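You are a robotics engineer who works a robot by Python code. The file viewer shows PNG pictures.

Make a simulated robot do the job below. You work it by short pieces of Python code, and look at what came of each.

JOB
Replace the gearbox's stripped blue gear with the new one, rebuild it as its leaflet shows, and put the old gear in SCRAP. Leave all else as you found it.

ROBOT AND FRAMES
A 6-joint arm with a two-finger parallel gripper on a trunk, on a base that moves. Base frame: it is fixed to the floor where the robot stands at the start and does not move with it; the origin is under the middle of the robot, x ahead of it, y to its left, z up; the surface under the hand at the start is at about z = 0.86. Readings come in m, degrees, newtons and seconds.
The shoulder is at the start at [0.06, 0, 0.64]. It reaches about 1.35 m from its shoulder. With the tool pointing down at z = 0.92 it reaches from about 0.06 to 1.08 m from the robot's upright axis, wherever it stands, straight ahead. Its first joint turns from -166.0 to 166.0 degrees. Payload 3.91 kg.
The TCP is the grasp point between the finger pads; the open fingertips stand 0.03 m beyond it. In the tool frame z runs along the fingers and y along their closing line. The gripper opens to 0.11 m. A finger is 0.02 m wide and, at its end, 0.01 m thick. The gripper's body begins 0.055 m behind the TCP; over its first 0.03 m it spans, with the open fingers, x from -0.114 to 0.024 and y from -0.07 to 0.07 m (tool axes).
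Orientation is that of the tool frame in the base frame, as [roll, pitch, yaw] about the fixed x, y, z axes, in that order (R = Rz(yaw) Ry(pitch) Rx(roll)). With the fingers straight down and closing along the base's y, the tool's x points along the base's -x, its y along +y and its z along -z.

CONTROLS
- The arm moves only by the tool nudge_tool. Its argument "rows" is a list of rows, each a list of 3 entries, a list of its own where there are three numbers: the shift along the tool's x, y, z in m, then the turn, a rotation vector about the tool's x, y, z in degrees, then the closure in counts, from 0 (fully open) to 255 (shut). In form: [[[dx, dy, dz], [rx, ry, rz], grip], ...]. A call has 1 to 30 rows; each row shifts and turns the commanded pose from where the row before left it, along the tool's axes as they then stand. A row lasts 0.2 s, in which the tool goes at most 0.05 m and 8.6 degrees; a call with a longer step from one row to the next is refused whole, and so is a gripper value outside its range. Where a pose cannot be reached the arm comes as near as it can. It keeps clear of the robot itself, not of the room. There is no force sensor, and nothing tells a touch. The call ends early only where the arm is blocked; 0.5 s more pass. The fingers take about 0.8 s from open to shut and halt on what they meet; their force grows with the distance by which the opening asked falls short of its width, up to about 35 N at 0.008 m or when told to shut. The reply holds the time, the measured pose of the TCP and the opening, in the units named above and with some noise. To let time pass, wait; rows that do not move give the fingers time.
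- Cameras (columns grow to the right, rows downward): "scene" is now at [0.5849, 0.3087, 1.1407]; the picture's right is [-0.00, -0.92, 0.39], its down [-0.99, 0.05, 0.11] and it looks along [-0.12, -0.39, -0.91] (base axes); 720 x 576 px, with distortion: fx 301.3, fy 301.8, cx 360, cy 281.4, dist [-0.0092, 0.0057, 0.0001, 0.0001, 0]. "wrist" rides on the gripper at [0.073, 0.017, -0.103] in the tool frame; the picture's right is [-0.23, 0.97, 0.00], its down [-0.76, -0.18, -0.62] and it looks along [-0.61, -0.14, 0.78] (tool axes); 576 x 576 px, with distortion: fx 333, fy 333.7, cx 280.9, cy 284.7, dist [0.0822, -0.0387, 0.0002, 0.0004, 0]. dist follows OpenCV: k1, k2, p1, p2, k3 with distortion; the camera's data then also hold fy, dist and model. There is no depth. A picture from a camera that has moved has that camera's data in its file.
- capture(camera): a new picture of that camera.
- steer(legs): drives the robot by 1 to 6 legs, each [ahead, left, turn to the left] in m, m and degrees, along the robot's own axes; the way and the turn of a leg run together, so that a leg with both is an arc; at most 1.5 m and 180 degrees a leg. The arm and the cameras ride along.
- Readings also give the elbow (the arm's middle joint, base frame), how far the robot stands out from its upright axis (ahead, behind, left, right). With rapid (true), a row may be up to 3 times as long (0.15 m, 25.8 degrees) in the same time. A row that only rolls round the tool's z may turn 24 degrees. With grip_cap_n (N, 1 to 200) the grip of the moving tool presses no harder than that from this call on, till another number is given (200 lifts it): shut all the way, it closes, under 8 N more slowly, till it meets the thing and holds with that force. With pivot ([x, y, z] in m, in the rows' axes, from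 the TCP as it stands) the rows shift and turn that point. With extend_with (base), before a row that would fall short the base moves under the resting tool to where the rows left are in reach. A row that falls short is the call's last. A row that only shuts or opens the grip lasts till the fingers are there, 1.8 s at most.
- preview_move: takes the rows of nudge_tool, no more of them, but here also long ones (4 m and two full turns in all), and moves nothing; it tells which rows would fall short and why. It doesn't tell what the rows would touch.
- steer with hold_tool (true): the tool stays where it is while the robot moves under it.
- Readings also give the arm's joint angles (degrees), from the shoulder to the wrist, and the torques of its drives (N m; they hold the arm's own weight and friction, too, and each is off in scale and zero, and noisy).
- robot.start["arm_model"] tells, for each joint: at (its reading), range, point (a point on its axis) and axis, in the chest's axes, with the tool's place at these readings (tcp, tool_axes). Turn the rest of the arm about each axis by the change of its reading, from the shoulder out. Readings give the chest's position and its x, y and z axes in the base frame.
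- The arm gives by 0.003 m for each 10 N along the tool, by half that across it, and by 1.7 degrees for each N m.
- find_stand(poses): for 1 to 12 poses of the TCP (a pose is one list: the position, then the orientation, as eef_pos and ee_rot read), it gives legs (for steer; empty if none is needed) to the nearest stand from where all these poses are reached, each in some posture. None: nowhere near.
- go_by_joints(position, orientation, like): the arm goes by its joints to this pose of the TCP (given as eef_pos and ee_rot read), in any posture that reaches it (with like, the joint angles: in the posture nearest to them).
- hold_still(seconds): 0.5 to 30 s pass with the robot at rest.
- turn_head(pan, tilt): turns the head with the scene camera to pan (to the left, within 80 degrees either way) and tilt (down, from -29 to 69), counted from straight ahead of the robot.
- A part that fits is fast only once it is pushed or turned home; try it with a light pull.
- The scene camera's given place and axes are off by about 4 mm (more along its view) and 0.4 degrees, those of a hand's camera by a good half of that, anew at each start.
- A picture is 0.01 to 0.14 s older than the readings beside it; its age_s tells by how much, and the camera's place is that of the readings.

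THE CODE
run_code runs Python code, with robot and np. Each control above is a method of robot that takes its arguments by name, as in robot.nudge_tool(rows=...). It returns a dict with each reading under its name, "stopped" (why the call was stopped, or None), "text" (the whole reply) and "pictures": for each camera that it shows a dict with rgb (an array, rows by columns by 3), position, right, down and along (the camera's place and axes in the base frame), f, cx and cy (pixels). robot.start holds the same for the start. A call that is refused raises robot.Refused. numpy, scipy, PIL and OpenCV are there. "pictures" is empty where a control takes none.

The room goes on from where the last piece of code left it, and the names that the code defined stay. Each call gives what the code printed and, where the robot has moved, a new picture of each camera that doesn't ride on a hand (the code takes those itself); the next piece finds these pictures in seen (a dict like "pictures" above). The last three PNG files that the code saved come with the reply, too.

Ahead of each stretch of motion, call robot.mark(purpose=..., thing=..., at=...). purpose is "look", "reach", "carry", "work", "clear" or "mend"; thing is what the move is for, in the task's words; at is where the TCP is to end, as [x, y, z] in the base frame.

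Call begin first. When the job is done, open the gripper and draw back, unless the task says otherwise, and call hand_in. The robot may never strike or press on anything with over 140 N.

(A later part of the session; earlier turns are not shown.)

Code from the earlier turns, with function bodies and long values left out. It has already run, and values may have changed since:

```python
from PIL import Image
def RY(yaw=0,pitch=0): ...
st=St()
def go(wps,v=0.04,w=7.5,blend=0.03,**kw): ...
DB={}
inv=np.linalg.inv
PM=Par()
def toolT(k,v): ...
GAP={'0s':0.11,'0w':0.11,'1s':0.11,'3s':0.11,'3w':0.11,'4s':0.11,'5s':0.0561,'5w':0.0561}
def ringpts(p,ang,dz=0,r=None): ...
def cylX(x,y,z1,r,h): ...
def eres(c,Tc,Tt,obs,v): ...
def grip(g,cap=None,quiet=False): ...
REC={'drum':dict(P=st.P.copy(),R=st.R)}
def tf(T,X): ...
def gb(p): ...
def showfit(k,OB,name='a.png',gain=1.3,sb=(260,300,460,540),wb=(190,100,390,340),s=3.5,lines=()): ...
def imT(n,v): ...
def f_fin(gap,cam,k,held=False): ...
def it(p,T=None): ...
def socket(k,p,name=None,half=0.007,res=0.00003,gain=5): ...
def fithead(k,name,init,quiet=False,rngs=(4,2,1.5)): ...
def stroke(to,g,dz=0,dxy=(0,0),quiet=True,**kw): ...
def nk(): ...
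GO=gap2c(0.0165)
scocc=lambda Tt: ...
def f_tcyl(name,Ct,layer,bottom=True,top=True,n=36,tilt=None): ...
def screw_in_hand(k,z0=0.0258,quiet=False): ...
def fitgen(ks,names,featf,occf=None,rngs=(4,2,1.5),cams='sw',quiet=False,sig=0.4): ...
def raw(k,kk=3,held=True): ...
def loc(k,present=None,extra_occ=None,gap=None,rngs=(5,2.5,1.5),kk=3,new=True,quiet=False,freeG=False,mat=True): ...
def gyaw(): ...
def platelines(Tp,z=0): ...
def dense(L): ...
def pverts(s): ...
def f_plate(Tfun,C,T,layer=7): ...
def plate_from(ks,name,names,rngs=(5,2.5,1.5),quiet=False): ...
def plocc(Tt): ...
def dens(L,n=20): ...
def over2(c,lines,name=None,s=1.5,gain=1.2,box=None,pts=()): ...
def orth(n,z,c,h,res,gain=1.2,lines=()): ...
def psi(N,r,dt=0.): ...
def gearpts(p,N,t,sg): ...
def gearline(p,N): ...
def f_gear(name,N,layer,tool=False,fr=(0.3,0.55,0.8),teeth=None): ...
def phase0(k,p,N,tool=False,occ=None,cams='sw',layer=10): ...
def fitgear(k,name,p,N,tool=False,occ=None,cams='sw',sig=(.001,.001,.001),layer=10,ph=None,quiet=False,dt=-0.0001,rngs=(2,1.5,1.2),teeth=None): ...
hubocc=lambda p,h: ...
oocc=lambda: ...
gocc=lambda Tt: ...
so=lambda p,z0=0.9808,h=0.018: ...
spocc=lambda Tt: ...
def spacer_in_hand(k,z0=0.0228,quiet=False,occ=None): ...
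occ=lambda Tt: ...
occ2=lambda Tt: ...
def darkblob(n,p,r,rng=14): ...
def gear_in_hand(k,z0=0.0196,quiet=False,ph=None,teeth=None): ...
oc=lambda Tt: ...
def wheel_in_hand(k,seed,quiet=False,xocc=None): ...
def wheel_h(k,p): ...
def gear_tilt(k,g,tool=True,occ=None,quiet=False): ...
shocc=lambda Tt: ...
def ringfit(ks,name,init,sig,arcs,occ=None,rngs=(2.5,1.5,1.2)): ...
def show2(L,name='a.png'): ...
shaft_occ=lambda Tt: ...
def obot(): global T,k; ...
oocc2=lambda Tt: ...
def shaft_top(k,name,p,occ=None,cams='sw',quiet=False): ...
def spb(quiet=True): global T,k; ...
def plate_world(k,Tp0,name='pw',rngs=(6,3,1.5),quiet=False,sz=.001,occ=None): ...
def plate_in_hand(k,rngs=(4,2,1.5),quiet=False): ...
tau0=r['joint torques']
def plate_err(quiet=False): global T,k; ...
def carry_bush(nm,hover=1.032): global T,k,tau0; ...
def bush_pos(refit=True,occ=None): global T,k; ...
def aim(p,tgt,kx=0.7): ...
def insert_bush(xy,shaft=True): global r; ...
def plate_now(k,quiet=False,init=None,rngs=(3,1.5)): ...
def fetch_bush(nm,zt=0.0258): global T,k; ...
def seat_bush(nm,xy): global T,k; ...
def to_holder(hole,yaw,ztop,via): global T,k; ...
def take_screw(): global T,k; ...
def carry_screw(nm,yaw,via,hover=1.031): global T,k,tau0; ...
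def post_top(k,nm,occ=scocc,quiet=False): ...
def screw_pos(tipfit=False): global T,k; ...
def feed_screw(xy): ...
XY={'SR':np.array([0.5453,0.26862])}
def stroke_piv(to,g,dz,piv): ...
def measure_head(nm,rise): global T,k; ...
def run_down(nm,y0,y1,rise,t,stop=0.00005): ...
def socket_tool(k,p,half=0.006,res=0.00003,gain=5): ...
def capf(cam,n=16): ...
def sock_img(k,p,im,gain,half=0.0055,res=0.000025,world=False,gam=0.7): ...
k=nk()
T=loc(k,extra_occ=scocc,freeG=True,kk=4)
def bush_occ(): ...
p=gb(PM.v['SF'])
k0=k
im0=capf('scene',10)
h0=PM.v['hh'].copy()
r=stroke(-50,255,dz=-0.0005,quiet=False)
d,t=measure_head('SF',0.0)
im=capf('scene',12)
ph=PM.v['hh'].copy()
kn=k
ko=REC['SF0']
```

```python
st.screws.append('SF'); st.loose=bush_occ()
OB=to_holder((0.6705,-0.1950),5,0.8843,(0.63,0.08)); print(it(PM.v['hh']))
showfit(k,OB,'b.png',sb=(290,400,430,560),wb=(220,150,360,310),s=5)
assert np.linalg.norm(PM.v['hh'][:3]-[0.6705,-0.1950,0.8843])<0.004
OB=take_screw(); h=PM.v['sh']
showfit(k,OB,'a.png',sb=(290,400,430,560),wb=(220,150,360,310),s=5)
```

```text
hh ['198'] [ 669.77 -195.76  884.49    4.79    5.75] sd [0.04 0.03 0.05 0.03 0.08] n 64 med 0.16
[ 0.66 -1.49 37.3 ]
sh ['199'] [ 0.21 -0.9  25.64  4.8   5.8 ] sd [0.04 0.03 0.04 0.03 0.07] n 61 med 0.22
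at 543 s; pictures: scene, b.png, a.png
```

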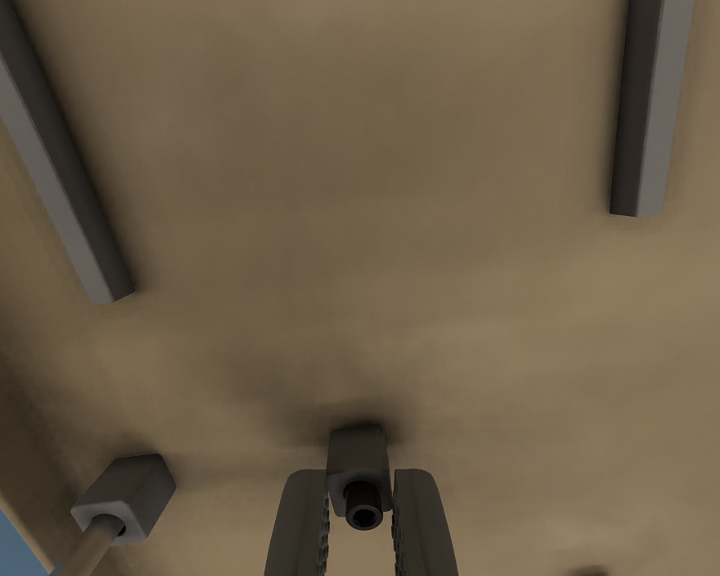

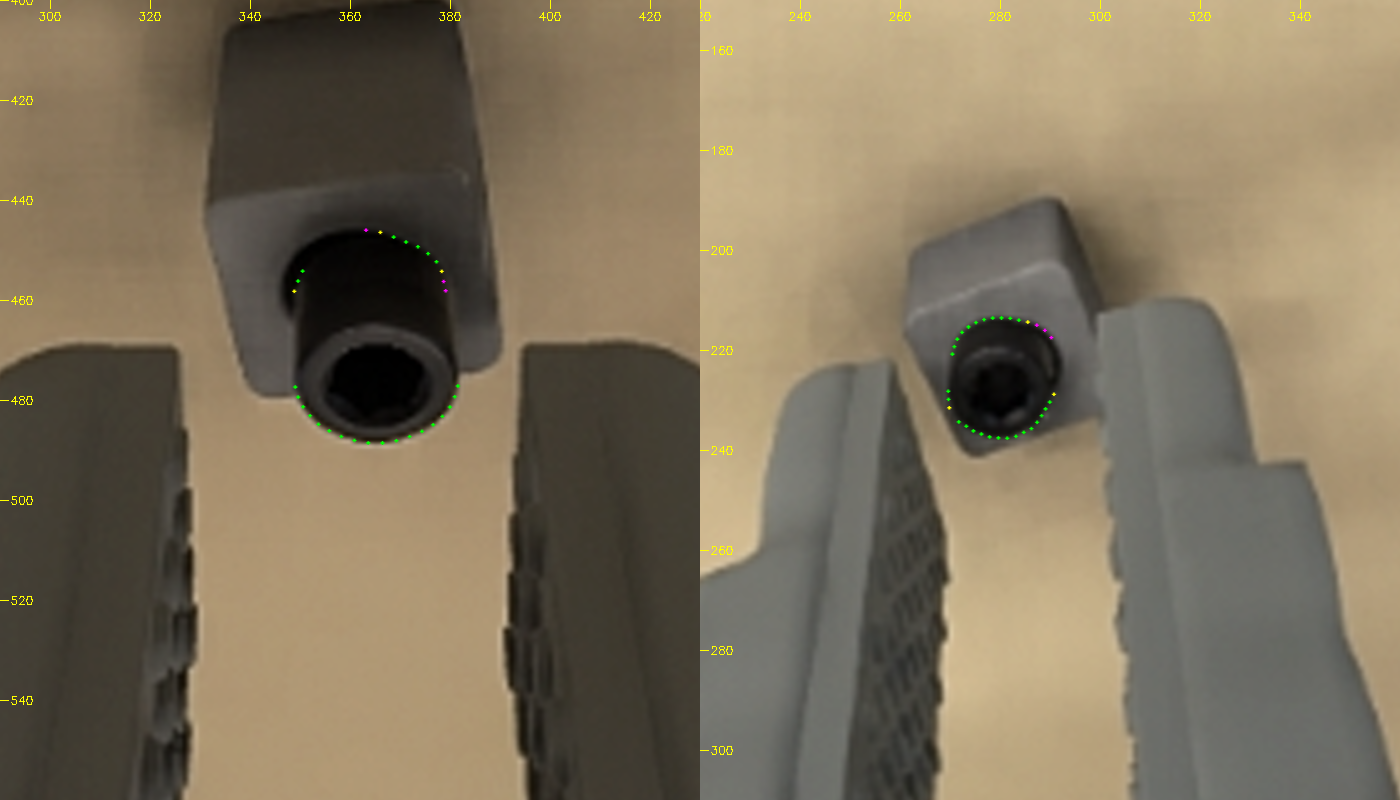

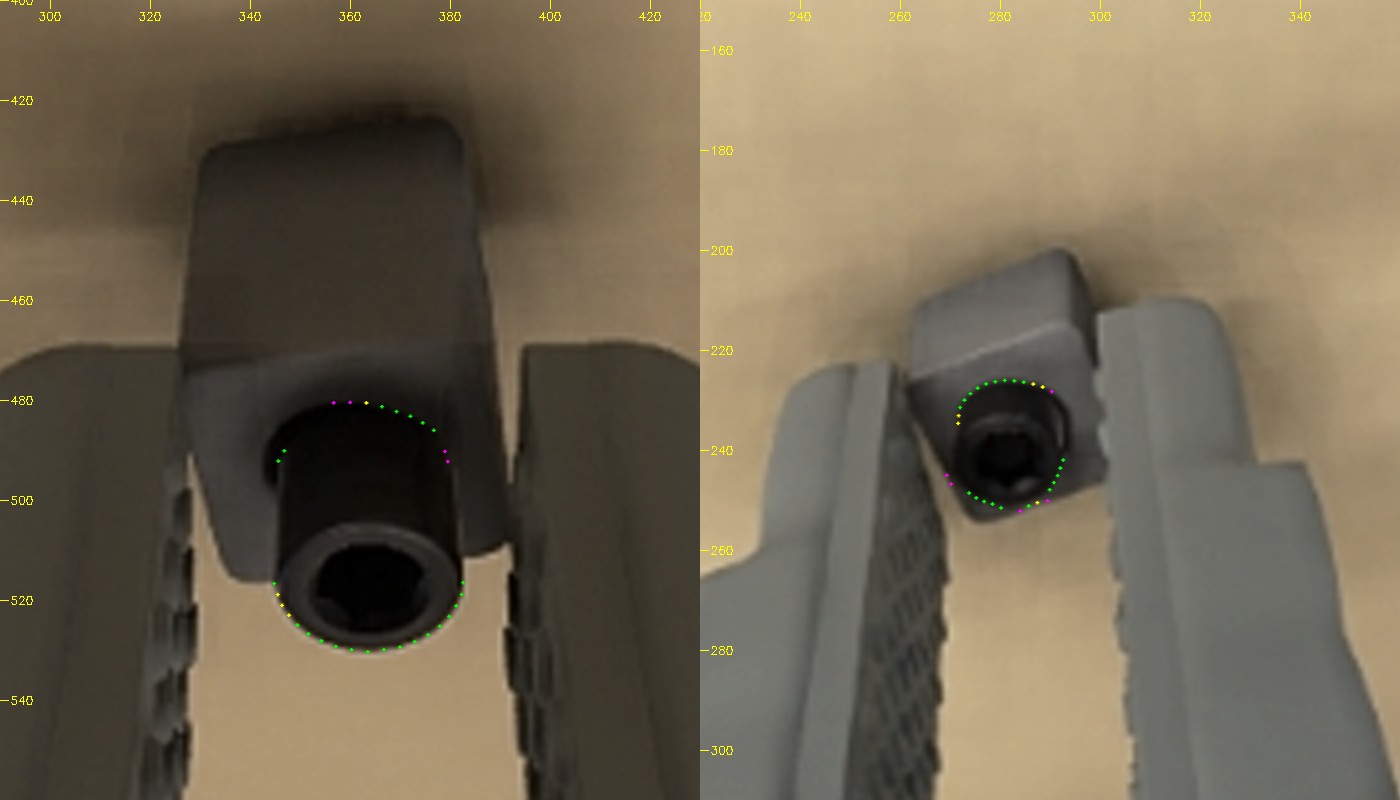

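```python
def carry_screw(nm,yaw,via,hover=1.031,ztr=1.06):
    global k,T,tau0
    p=gb(PM.v[nm]); robot.mark(purpose='carry',thing='screw',at=[float(p[0]),float(p[1]),1.008])
    r=grip(255,cap=200,quiet=True); print('gap',r['finger_gap']); q=st.P.copy(); y0=st.yaw; f=lambda s: RY(y0+(yaw-y0)*s)
    wp=[(q+[0,0,0.02],None,None),([q[0],q[1],1.02],None,None),([via[0],via[1],ztr],f(0.5),None),([p[0]+0.004,p[1]-0.03,ztr],f(1),None),([p[0],p[1],ztr-0.008],None,None),([p[0],p[1],hover],None,None)]
    r=go(wp,v=[0.01,0.04,0.048,0.045,0.025,0.012],w=8.3,blend=[0,0.02,0.04,0.015,0.008],quiet=True); st.yaw=yaw; tau0=r['joint torques']
    T=loc(nk(),extra_occ=scocc,freeG=True,rngs=(6,3,1.5)); k=st.k
    return screw_in_hand(k,z0=0.0254)
OB=carry_screw('SN',78,(0.60,0.10),ztr=1.055)
OB2=post_top(k,'SN'); print('model',np.round(gb(PM.v['SN'])*1000,2),'tip',np.round(tf(T,PM.v['stip'][:3])*1000,2)); plate_now(k)
for n in OB: OB[n]=OB[n]+OB2[n]
showfit(k,OB,'a.png',sb=(290,380,430,560),wb=(220,130,360,310),s=5)
```

```text
gap 0.0085
200 tool [ 515.64  434.4  1032.21] true-cmd [0.62 0.61 1.25] [-0.07 -0.04  0.14] n 183 med 0.14 bad 0.0 hd [ 0.26 -0.38] fg [0.43 0.07] G [ -4.23  -2.9  -24.66]
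head [ 0.43  0.47 25.53] tip [ 0.38  1.07 46.18  2.89]
post ['200'] [514.64 433.93 967.84   6.54   0.  ] sd [0.04 0.06 0.08 0.03 0.01] n 54 med 0.21
model [514.6  433.42 978.67] tip [514.56 434.15 986.03]
plate offset [ 1.02 -0.38 -0.22] [-0.03 -0.    0.1 ] (114, 0.392556726927036)
at 549 s; pictures: scene, a.png
```

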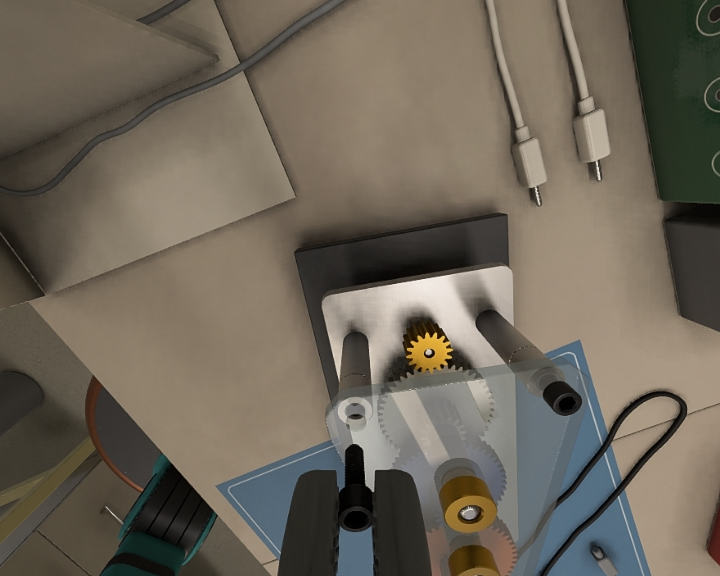

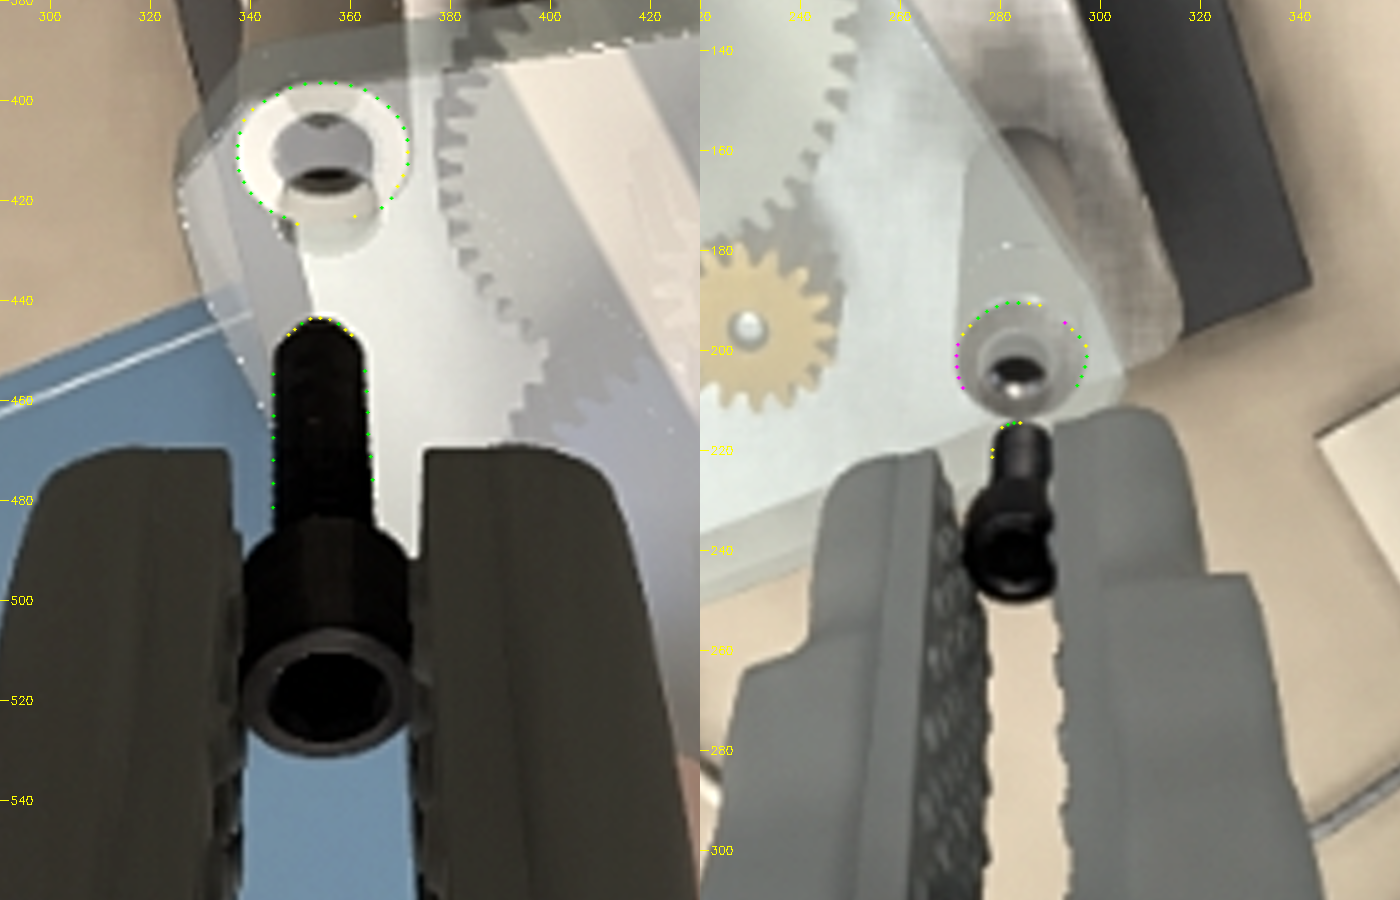

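```python
XY['SN']=np.array([0.51475,0.43385])
ok=feed_screw(XY['SN']); print(ok, np.round(PM.v[st.G]*1000,2))
showfit(k,st.OB,'a.png',sb=(290,420,430,560),wb=(220,170,360,310),s=5,gain=1.6)
```

```text
201 head [515.47 433.84 996.98] tip [514.88 433.98 974.98] in hand [ 0.42  0.43 25.53] err [0.58 0.72 1.45] [-0.07 -0.06  0.14]
[ 0.91  1.58 -0.36]
202 head [514.57 433.54 987.15] tip [513.99 433.66 965.15] in hand [ 0.44  0.42 25.55] err [-0.22  0.54  1.14] [-0.11 -0.07  0.13]
[ 2.29  3.   -2.72]
203 head [514.65 433.73 983.1 ] tip [514.05 433.88 961.1 ] in hand [ 0.53  0.46 25.81] err [-0.11  0.6   2.84] [-0.06 -0.04  0.11]
True [ -4.12  -3.01 -24.44]
at 552 s; pictures: scene, a.png
```

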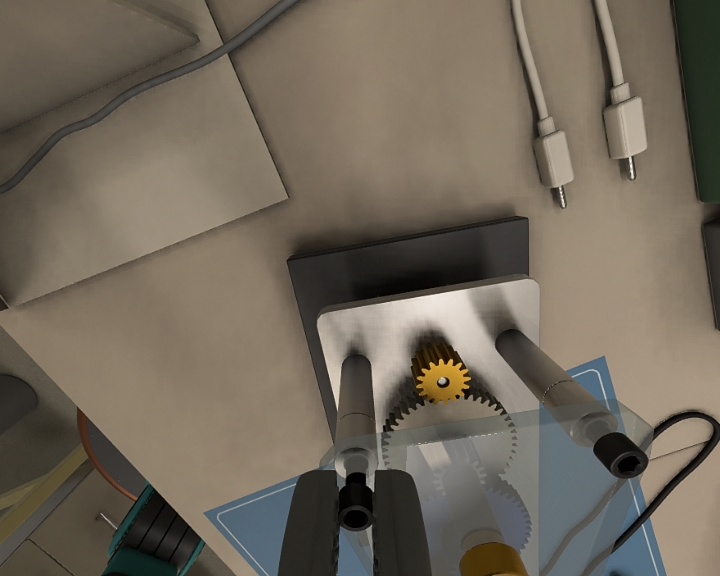

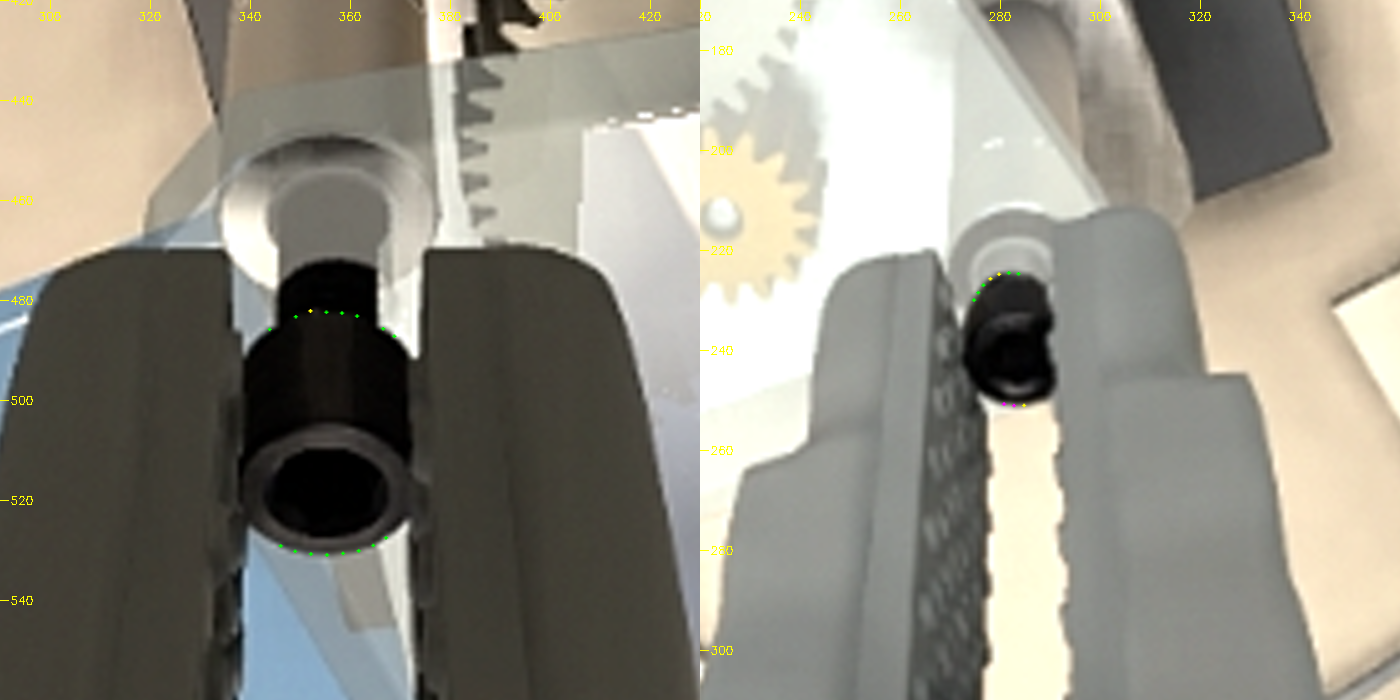

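```python
p=gb(PM.v['SN']); robot.mark(purpose='work',thing='screw',at=[float(p[0]),float(p[1]),1.0045])
r=stroke(-5,255); turned=83
stroke(95,GO,dz=0.0012)
d,t=measure_head('SN',0.0039); print(turned,'rise',np.round(d*1000,2),'in tool',t,'err',np.round(st.err*1000,1),np.round(PM.v[st.G]*1000,2))
def sn_strokes(n,press=0.0):
    global d,t,turned
    for i in range(n):
        r=stroke(-5,255,dz=-0.0003-press); turned+=100; t7=r['joint torques'][6]
        dxy=(PM.v['hh'][:2]-tf(st.T,[0,0,0.0256])[:2])*0.4
        if np.linalg.norm(dxy)<0.0002: dxy=(0,0)
        dz=press+(0.0262-t[2]/1000)*0.6
        stroke(95,GO,dz=dz if abs(dz)>0.0002 else 0,dxy=dxy)
        d,t=measure_head('SN',max(0,d[2]-0.00028)); print(turned,'rise',np.round(d*1000,2),'in tool',t,'tau7',t7,'err',np.round(st.err*1000,1),'G',np.round(PM.v[st.G]*1000,1),'hd',np.round(np.degrees(PM.v['hd'+k]),2))
sn_strokes(3,press=0.0005)
showfit(k,st.OB,'a.png',sb=(290,420,430,560),wb=(220,170,360,310),s=5,gain=1.6)
```

```text
83 rise [-0.08  0.45  4.03] in tool [-0.54  0.69 25.97] err [0.1 0.2 1.4] [ -4.21  -2.81 -24.91]
183 rise [-0.19 -0.01  3.16] in tool [ 0.51  0.84 25.36] tau7 -0.03 err [-0.9  1.3  0.1] G [ -6.   -2.1 -34.4] hd [ 0.35 -0.36]
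283 rise [-0.23  0.32  3.26] in tool [ 0.1   0.49 25.75] tau7 -0.06 err [-0.4  0.6  0.4] G [ -5.   -2.9 -27.1] hd [ 0.35 -0.34]
383 rise [-0.14  0.46  3.2 ] in tool [-2.700e-01 -1.000e-02  2.655e+01] tau7 0.05 err [-0.3  0.1  1.1] G [ -4.6  -3.  -25. ] hd [ 0.36 -0.34]
at 568 s; pictures: scene, a.png
```

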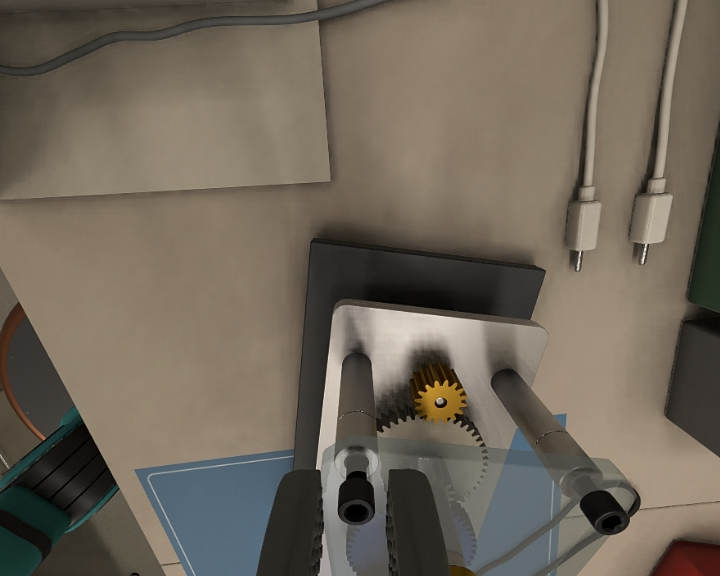

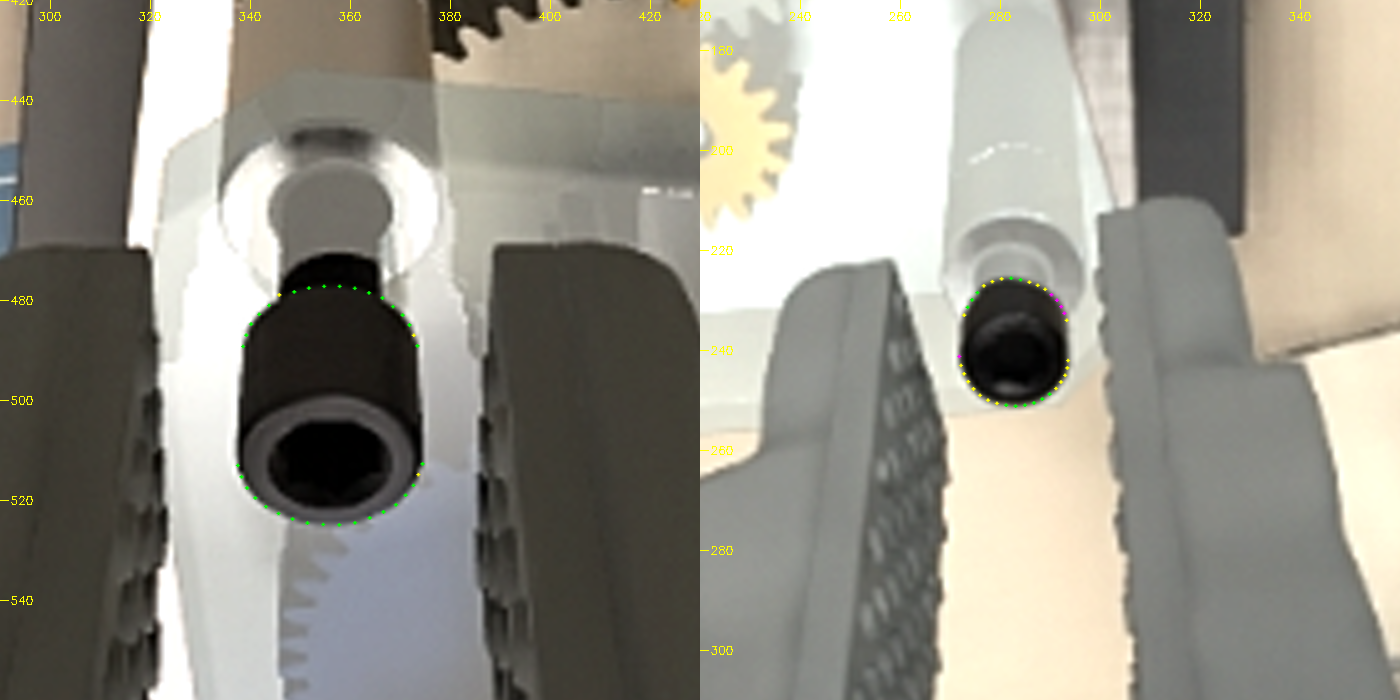

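```python
def rel_rise(k,zt=0.026,rise=0.003):
    "head over the post's top, both in the tool frame"
    PM.add('sh2_',[0,0,zt,0.0048,0.0057],[.002,.002,.002,.00005,.0001])
    OB=fitgen([k],['sh2_'],lambda C,Tt,c: f_tcyl('sh2_',tf(inv(Tt),C),70),rngs=(6,3,1.5),quiet=True); h=PM.v['sh2_'].copy()
    PM.add('pt_',[h[0],h[1],h[2]+0.0112+rise,0.0065,0],[.0001,.0001,.002,.00005,1e-5]); a=np.linspace(0,2*np.pi,40,endpoint=False)
    occ=lambda Tt:[(tf(Tt,cylX(h[0],h[1],h[2]+0.0062,0.0053,0.0062)),70),(tf(Tt,cylX(h[0],h[1],h[2]+0.0112+rise,0.0035,0.011)),70)]
    def ft(C,Tt,c):
        Ct=tf(inv(Tt),C); near=(np.cos(a)*(Ct[0]-h[0])+np.sin(a)*(Ct[1]-h[1]))>20e-3
        return [('pt_',lambda v,T,t: tf(T,ringpts(v['pt_'],t)),a[near],10)]
    OB2=fitgen([k],['pt_'],ft,occ,rngs=(4,2,1.2),quiet=True); st.OB={n:OB[n]+OB2[n] for n in OB}
    return (PM.v['pt_'][2]-h[2]-0.0112)*1000, np.round(h[:3]*1000,2), st.fit
for kk,rs in zip(['204','205','206','207'],[.0038,.0035,.0032,.003]): print(kk,rel_rise(kk,rise=rs))
showfit('207',st.OB,'a.png',sb=(290,420,430,560),wb=(220,170,360,310),s=5,gain=1.0)
print(REC['SN0'],rel_rise(REC['SN0'],rise=0), rel_rise('197',rise=0), rel_rise('196',rise=0.0004),rel_rise('186',rise=0))
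```

```text
204 (np.float64(4.074005770889939), array([-0.57,  0.68, 25.98]), (29, 0.18467035304000695))
205 (np.float64(3.8044830870399333), array([ 0.51,  0.84, 25.35]), (28, 0.15986220301664694))
206 (np.float64(3.5255661058935326), array([ 0.07,  0.49, 25.76]), (29, 0.23559454531556134))
207 (np.float64(3.2688418149066663), array([-0.29,  0.  , 26.56]), (29, 0.2250275239867824))
63 (np.float64(0.44318607070564264), array([-0.09,  0.79, 26.25]), (29, 0.14927088438694575)) (np.float64(0.4930180037112531), array([-0.06,  0.64, 26.87]), (31, 0.10552149009026596)) (np.float64(0.8345869274781429), array([ 0.34, -0.26, 26.71]), (30, 0.10417397778737111)) (np.float64(0.5622476514835338), array([ 0.61,  0.1 , 25.61]), (28, 0.11526998798579308))
at 568 s; pictures: a.png
```

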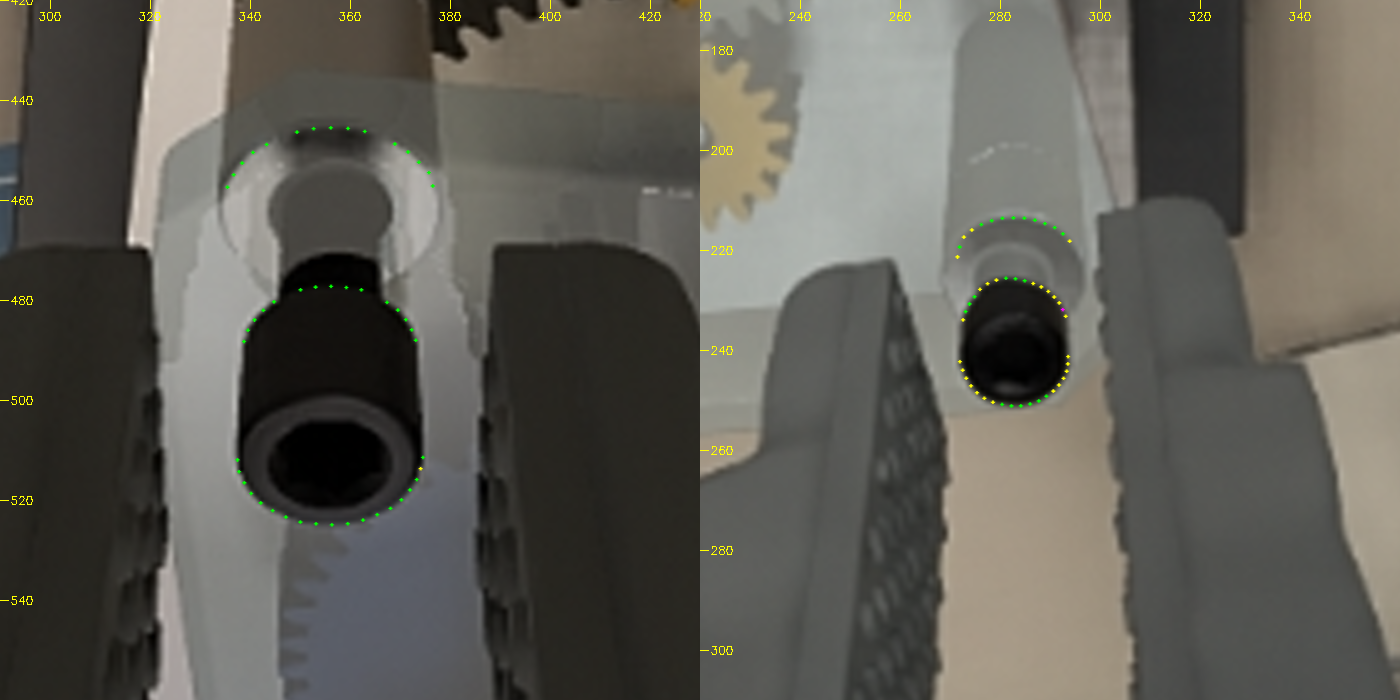

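```python
print('SR orig',rel_rise('30',rise=0),'SF orig',rel_rise('51',rise=0))
PM.v[st.G][:]=[-0.0041,-0.0029,-0.0247]
left=3.27-0.44; t=np.array([-0.29,0,26.56])
def sn_strokes(n):
    global t,turned,left,k,T
    for i in range(n):
        if left<0.20: break
        r=stroke(-5,255,dz=-0.0003); turned+=100; t7=r['joint torques'][6]
        dxy=(RY(95).apply([t[0],t[1]-0.3,0])/1000)[:2]*0.4
        if np.linalg.norm(dxy)<0.0002: dxy=(0,0)
        dz=(0.0263-t[2]/1000)*0.6
        stroke(95,GO,dz=dz if abs(dz)>0.0002 else 0,dxy=dxy)
        k=nk(); T=raw(k,held=False); a,t,f=rel_rise(k,zt=0.0263,rise=max(0,left-0.28+0.44)/1000); a-=0.44
        print(turned,'left',round(a,2),'in tool',t,'tau7',t7,f)
        if abs(a-(left-0.278))>0.2: print('unexpected'); left=a; return False
        left=a
    return True
sn_strokes(9)
showfit(k,st.OB,'a.png',sb=(290,420,430,560),wb=(220,170,360,310),s=5,gain=1.0)
```

```text
SR orig (np.float64(0.5668080055895811), array([ 0.72,  0.75, 25.94]), (28, 0.08962308091660286)) SF orig (np.float64(0.545686234760855), array([-0.25, -0.77, 26.81]), (33, 0.09964300510257126))
483 left 2.37 in tool [-0.41 -0.38 26.77] tau7 0.03 (22, 0.10731683558804134)
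583 left 1.81 in tool [-0.25 -0.18 27.2 ] tau7 -0.03 (24, 0.2166959947963784)
unexpected
at 575 s; pictures: scene, a.png
```

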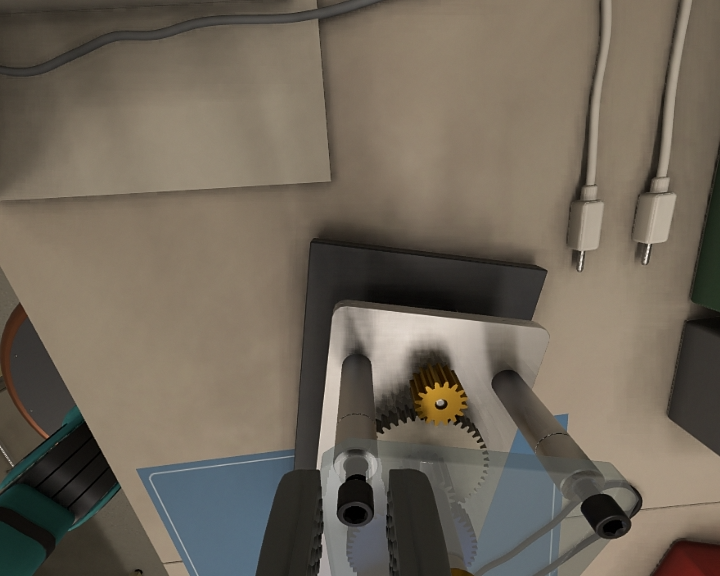

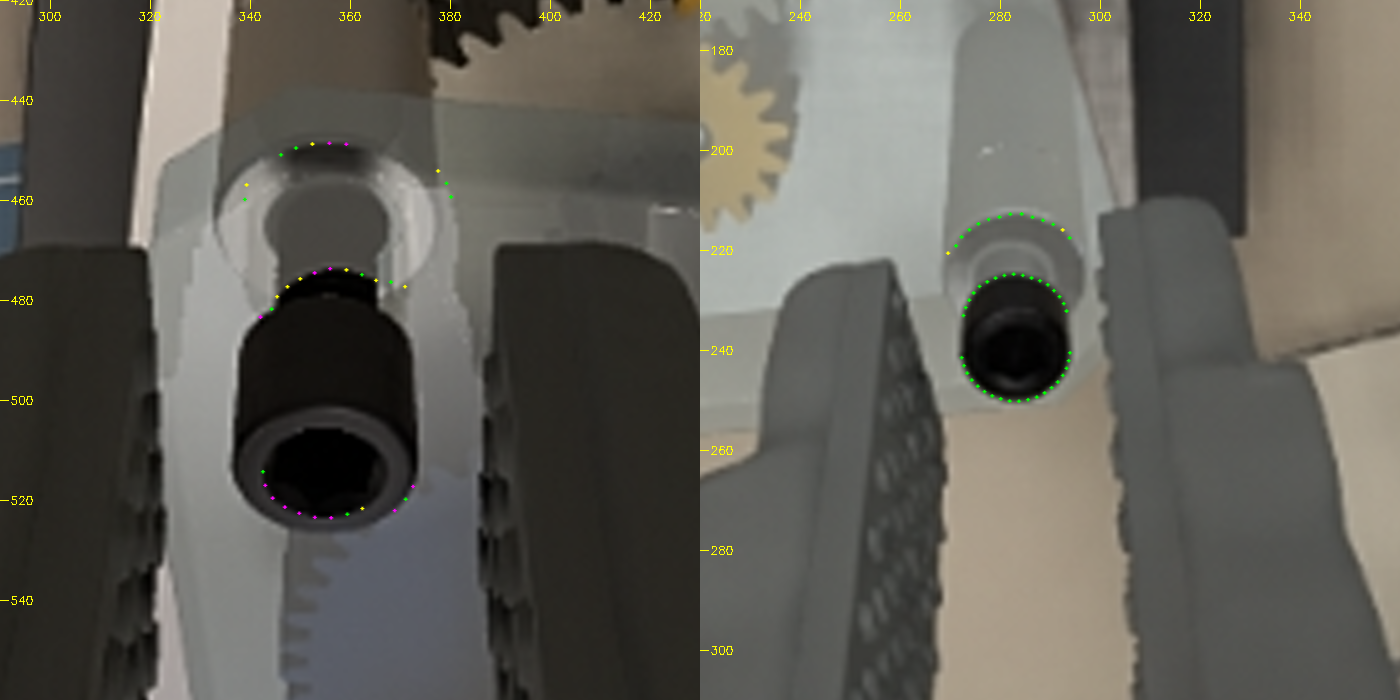

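```python
def fixhd(k):
    PM.v['hd'+k]=np.radians([0.355,-0.345]); PM.m['hd'+k]=PM.v['hd'+k].copy(); PM.s['hd'+k]=np.radians([0.03,0.1])
    fitgen([k],['hd'+k,'fg'+k],lambda C,Tt,c: f_fin(GAP[k+c],c,k,False),rngs=(3.5,1.5),quiet=True,sig=0.5)
for kk,rs in (('208',.0030),('209',.0027)): fixhd(kk); print(kk,rel_rise(kk,rise=rs),np.degrees(PM.v['hd'+kk]))
a,t,f=rel_rise('209',rise=.0027); left=a-0.44
showfit(k,st.OB,'a.png',sb=(290,420,430,560),wb=(220,170,360,310),s=5,gain=1.0)
```

```text
208 (np.float64(3.0315501017198887), array([-0.31, -0.1 , 26.59]), (30, 0.17771762886274306)) [ 0.40656593 -0.34734419]
209 (np.float64(2.7460488618738492), array([ 0.21,  0.11, 26.48]), (30, 0.16690542558026267)) [ 0.40258638 -0.34001178]
at 575 s; pictures: a.png
```

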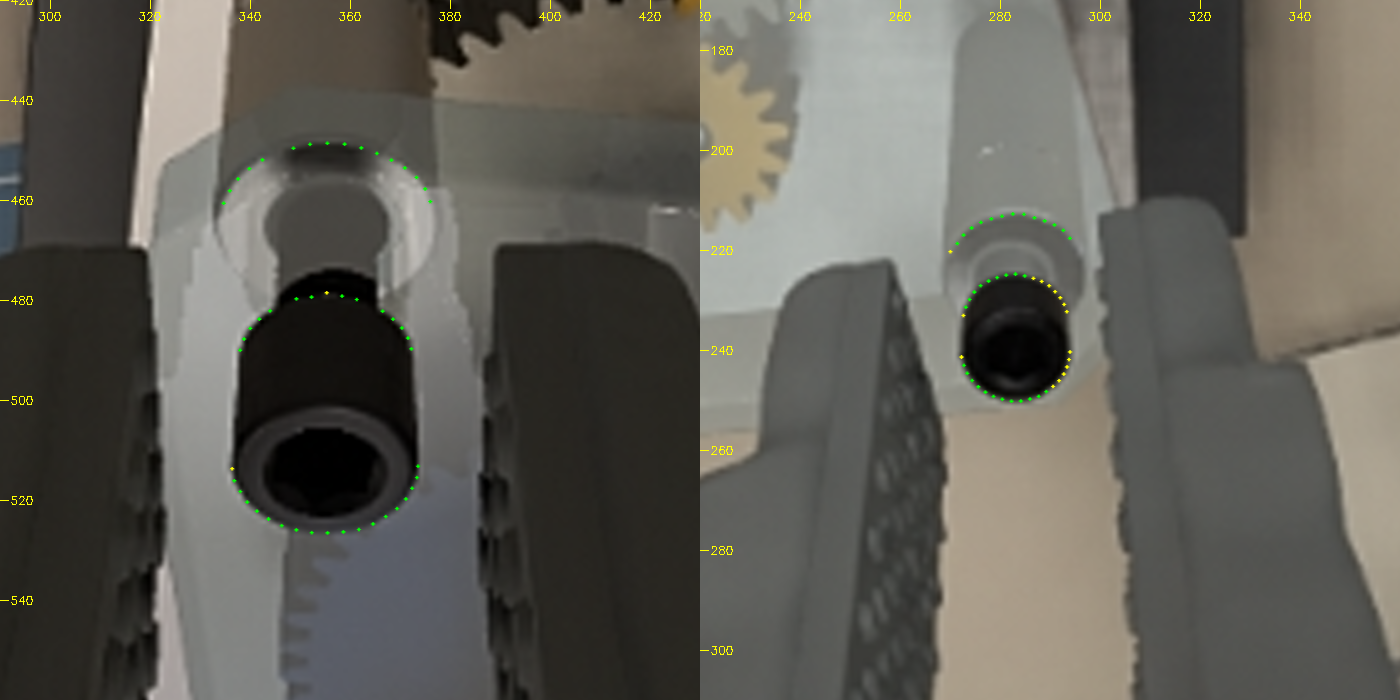

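```python
def sn_strokes(n):
    global t,turned,left,k,T
    for i in range(n):
        if left<0.20: break
        r=stroke(-5,255,dz=-0.0003); turned+=100; t7=r['joint torques'][6]
        dxy=(RY(95).apply([t[0],t[1]-0.3,0])/1000)[:2]*0.4
        if np.linalg.norm(dxy)<0.0002: dxy=(0,0)
        dz=(0.0263-t[2]/1000)*0.6
        stroke(95,GO,dz=dz if abs(dz)>0.0002 else 0,dxy=dxy)
        k=nk(); T=raw(k,held=False); fixhd(k); a,t,f=rel_rise(k,zt=0.0263,rise=max(0,left-0.28+0.44)/1000); a-=0.44
        print(turned,'left',round(a,2),'in tool',t,'tau7',t7,f)
        if abs(a-(left-0.278))>0.2: print('unexpected'); left=a; return False
        left=a
    return True
sn_strokes(9)
showfit(k,st.OB,'a.png',sb=(290,420,430,560),wb=(220,170,360,310),s=5,gain=1.0)
```

```text
683 left 2.06 in tool [ 0.2   0.47 25.99] tau7 0.03 (29, 0.13046775588536275)
783 left 1.79 in tool [-0.31  0.42 26.04] tau7 0.08 (29, 0.12932792734633175)
883 left 0.83 in tool [-0.17  0.43 25.94] tau7 0.01 (28, 0.19808980567067824)
unexpected
at 587 s; pictures: scene, a.png
```

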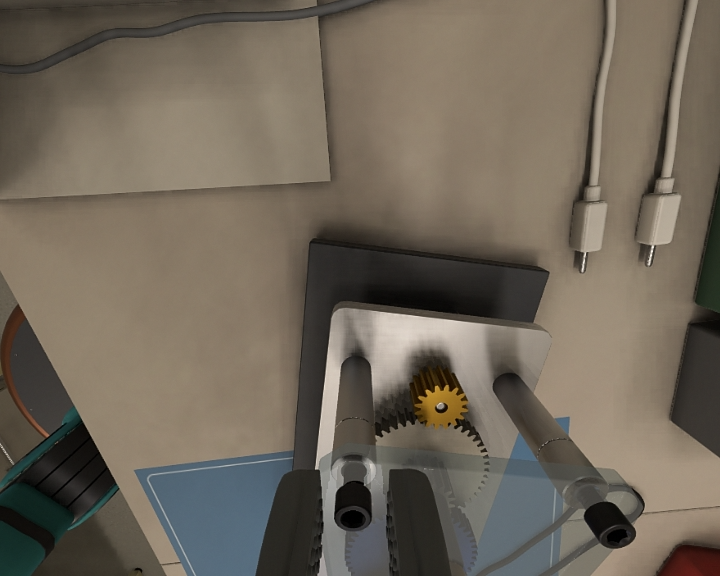

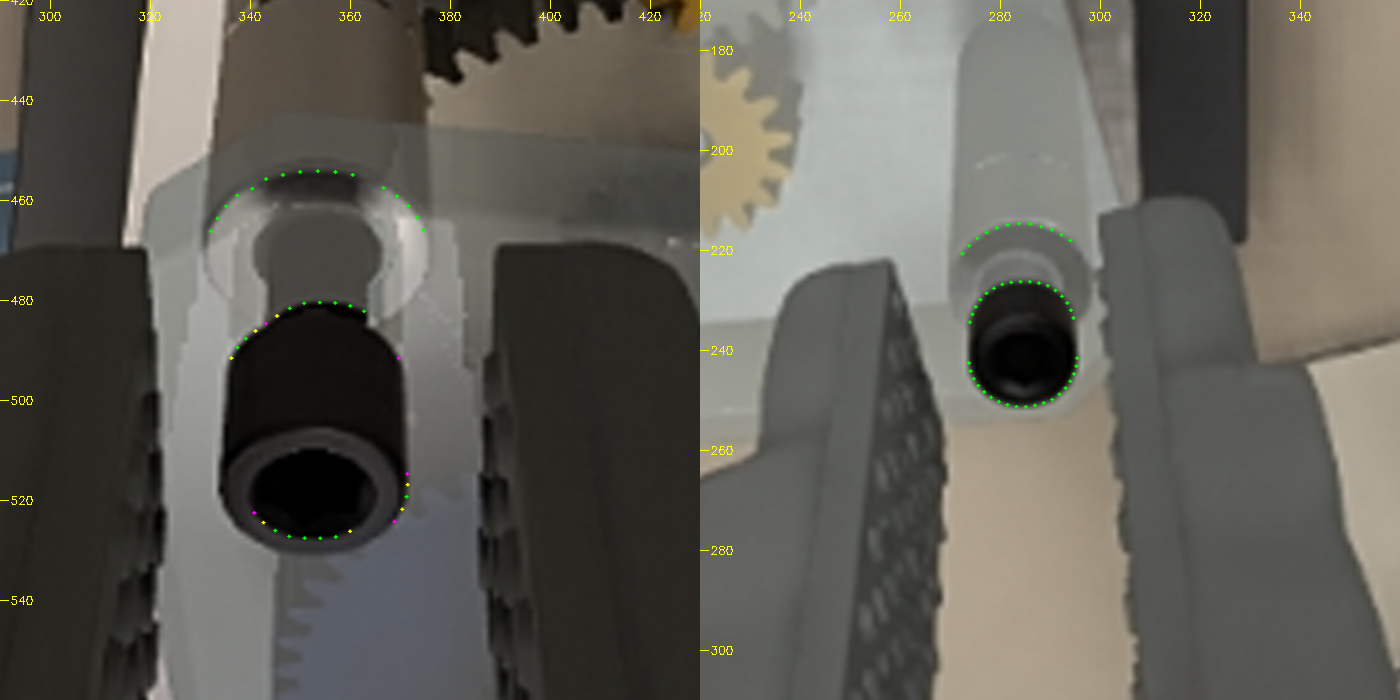

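```python
def head_tool(k,zt=0.026):
    best=None
    for x0,y0,z0 in [(0,0,zt),(0.0006,0.0005,zt-0.0008),(-0.0006,0,zt+0.0008),(0.0006,0,zt+0.0004),(-0.0005,0.0004,zt-0.0005)]:
        PM.add('sh2_',[x0,y0,z0,0.0048,0.0057],[.002,.002,.002,.00005,.0001])
        OB=fitgen([k],['sh2_'],lambda C,Tt,c: f_tcyl('sh2_',tf(inv(Tt),C),70),rngs=(4,2,1.5),quiet=True)
        e=np.abs(eres(DB[k+'s'],imT(k+'s',PM.v),toolT(k,PM.v),OB[k+'s'],PM.v)); ew=np.abs(eres(DB[k+'w'],imT(k+'w',PM.v),toolT(k,PM.v),OB[k+'w'],PM.v))
        sc=(e<0.35).sum()*2+(ew<0.6).sum()
        if best is None or sc>best[0]: best=(sc,PM.v['sh2_'].copy(),OB)
    PM.v['sh2_']=best[1]; return best[1].copy(),best[2]
def rel_rise(k,zt=0.026,rise=0.003):
    h,OB=head_tool(k,zt)
    PM.add('pt_',[h[0],h[1],h[2]+0.0112+rise,0.0065,0],[.0001,.0001,.002,.00005,1e-5]); a=np.linspace(0,2*np.pi,40,endpoint=False)
    occ=lambda Tt:[(tf(Tt,cylX(h[0],h[1],h[2]+0.0062,0.0053,0.0062)),70),(tf(Tt,cylX(h[0],h[1],h[2]+0.0112+rise,0.0035,0.011)),70)]
    def ft(C,Tt,c):
        Ct=tf(inv(Tt),C); near=(np.cos(a)*(Ct[0]-h[0])+np.sin(a)*(Ct[1]-h[1]))>20e-3
        return [('pt_',lambda v,T,t: tf(T,ringpts(v['pt_'],t)),a[near],10)]
    OB2=fitgen([k],['pt_'],ft,occ,rngs=(4,2,1.2),quiet=True); st.OB={n:OB[n]+OB2[n] for n in OB}
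    return (PM.v['pt_'][2]-h[2]-0.0112)*1000, np.round(h[:3]*1000,2), st.fit
a,t,f=rel_rise(k,rise=0.0019); left=a-0.44; print(left,t,f)
if abs(left-1.51)<0.15: sn_strokes(6)
showfit(k,st.OB,'a.png',sb=(290,420,430,560),wb=(220,170,360,310),s=5,gain=1.0)
```

```text
1.475828914738035 [ 0.1   0.71 25.36] (30, 0.17481240560474484)
983 left 1.2 in tool [ 0.31  0.3  25.77] tau7 0.04 (30, 0.20394542273136818)
1083 left 0.94 in tool [-0.16  0.33 26.43] tau7 -0.07 (29, 0.14414358713075148)
1183 left 0.63 in tool [ 0.27  0.52 26.36] tau7 0.0 (29, 0.19706625086184845)
1283 left 0.39 in tool [ 0.34  0.27 26.11] tau7 -0.06 (30, 0.1931437015576425)
1383 left 0.11 in tool [-0.12  0.48 26.1 ] tau7 0.08 (28, 0.09331621938915771)
at 607 s; pictures: scene, a.png
```

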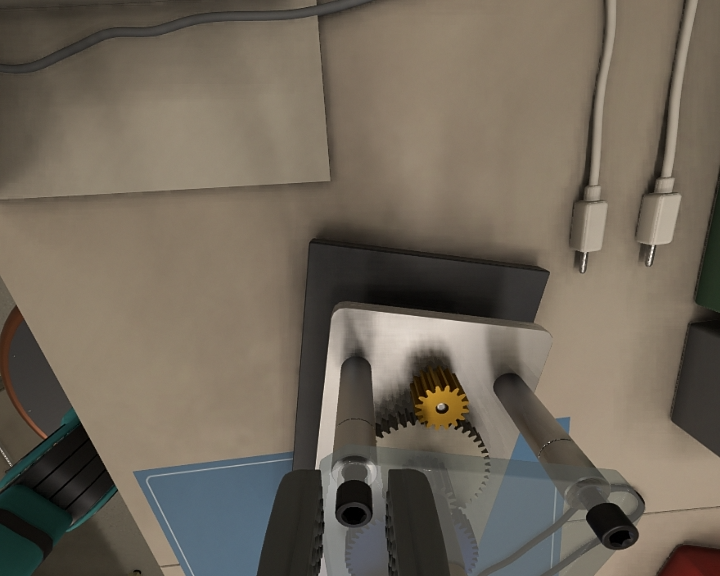

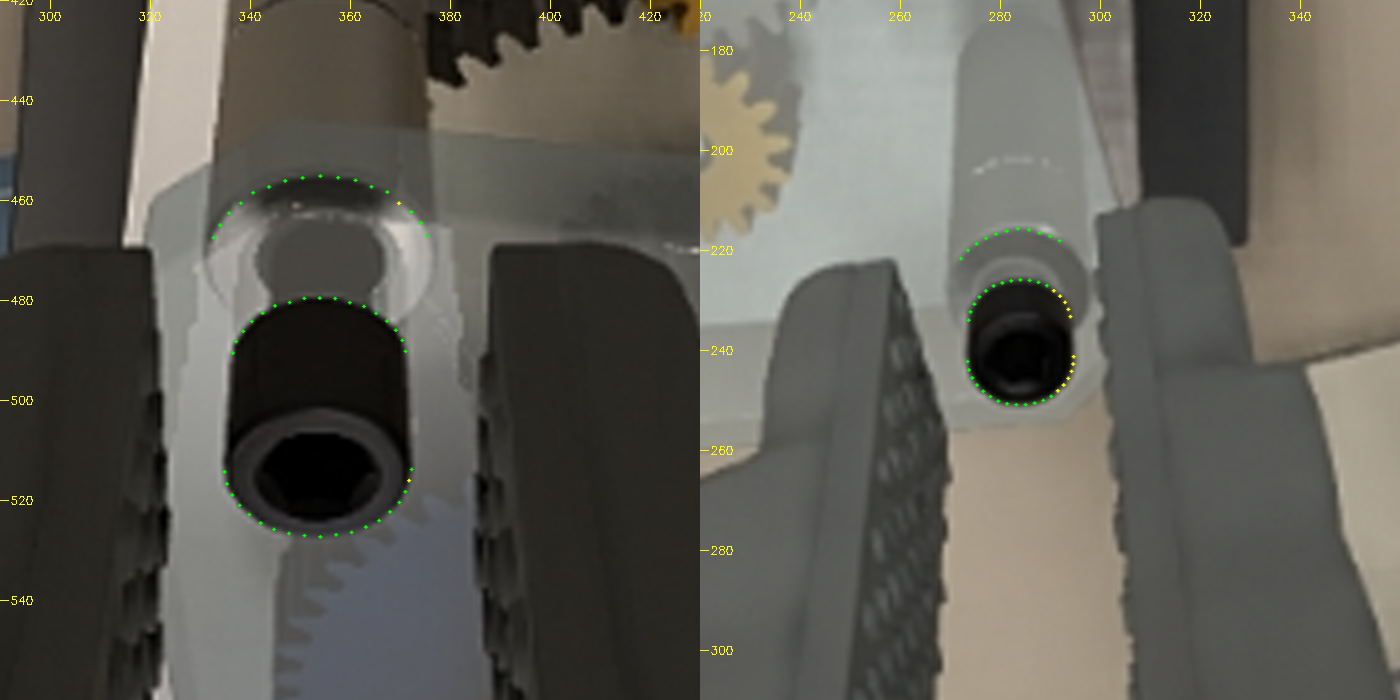

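```python
k0=k; im0=capf('scene',10); h0=tf(toolT(k,PM.v),PM.v['sh2_'][:3])
r=stroke(-5,255,dz=-0.0002,quiet=False)
robot.mark(purpose='clear',thing='screw',at=[0.515,0.434,1.04])
grip(GO,quiet=True)
d,t=measure_head('SN',0.0); print('rise',np.round(d*1000,2),'in tool',t,'err',np.round(st.err*1000,1),np.round(PM.v[st.G]*1000,2),np.degrees(PM.v['hd'+k]))
print(rel_rise(k,rise=0.0004)); im=capf('scene',12); ph=tf(toolT(k,PM.v),PM.v['sh2_'][:3]); kn=k
ko=REC['SN0']; print(rel_rise(ko,rise=0.0004),DB[ko+'s']['cmdR'].as_euler('xyz',degrees=True)); po=tf(toolT(ko,PM.v),PM.v['sh2_'][:3])
Image.fromarray(np.vstack([np.hstack([sock_img(ko,po,DB[ko+'s']['rgb'],8,world=True),sock_img(kn,ph,im,8,world=True)]),np.hstack([sock_img(k0,h0,im0,10),sock_img(kn,ph,im,10)])])).save('a.png')
```

```text
t 609.4 pos [0.5148 0.4348 1.0055] rot [179.9, 0.0, 175.1] gap 0.0084 stopped None | meas-cmd mm [0.  1.1 0.8] deg [ 0.12 -0.05  0.08]
   q [-43.7, 2.9, 0.0, 93.7, 0.1, 83.2, 48.6] tau [-1.4, -36.77, -0.2, -16.74, 0.15, 0.15, 0.12]
rise [ 0.25 -0.03  0.02] in tool [-1.700e-01 -2.000e-02  2.684e+01] err [-0.  -0.   0.9] [ -4.43  -2.66 -26.09] [-0.03982342 -0.31356058]
(np.float64(0.4116986911474069), array([-2.000e-01, -2.000e-02,  2.685e+01]), (29, 0.13177960038575343))
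(np.float64(0.4438599532587181), array([-0.09,  0.79, 26.25]), (29, 0.14860190398633805)) [-1.79992168e+02  3.75760146e-02  1.75026866e+02]
at 610 s; pictures: scene, a.png
```

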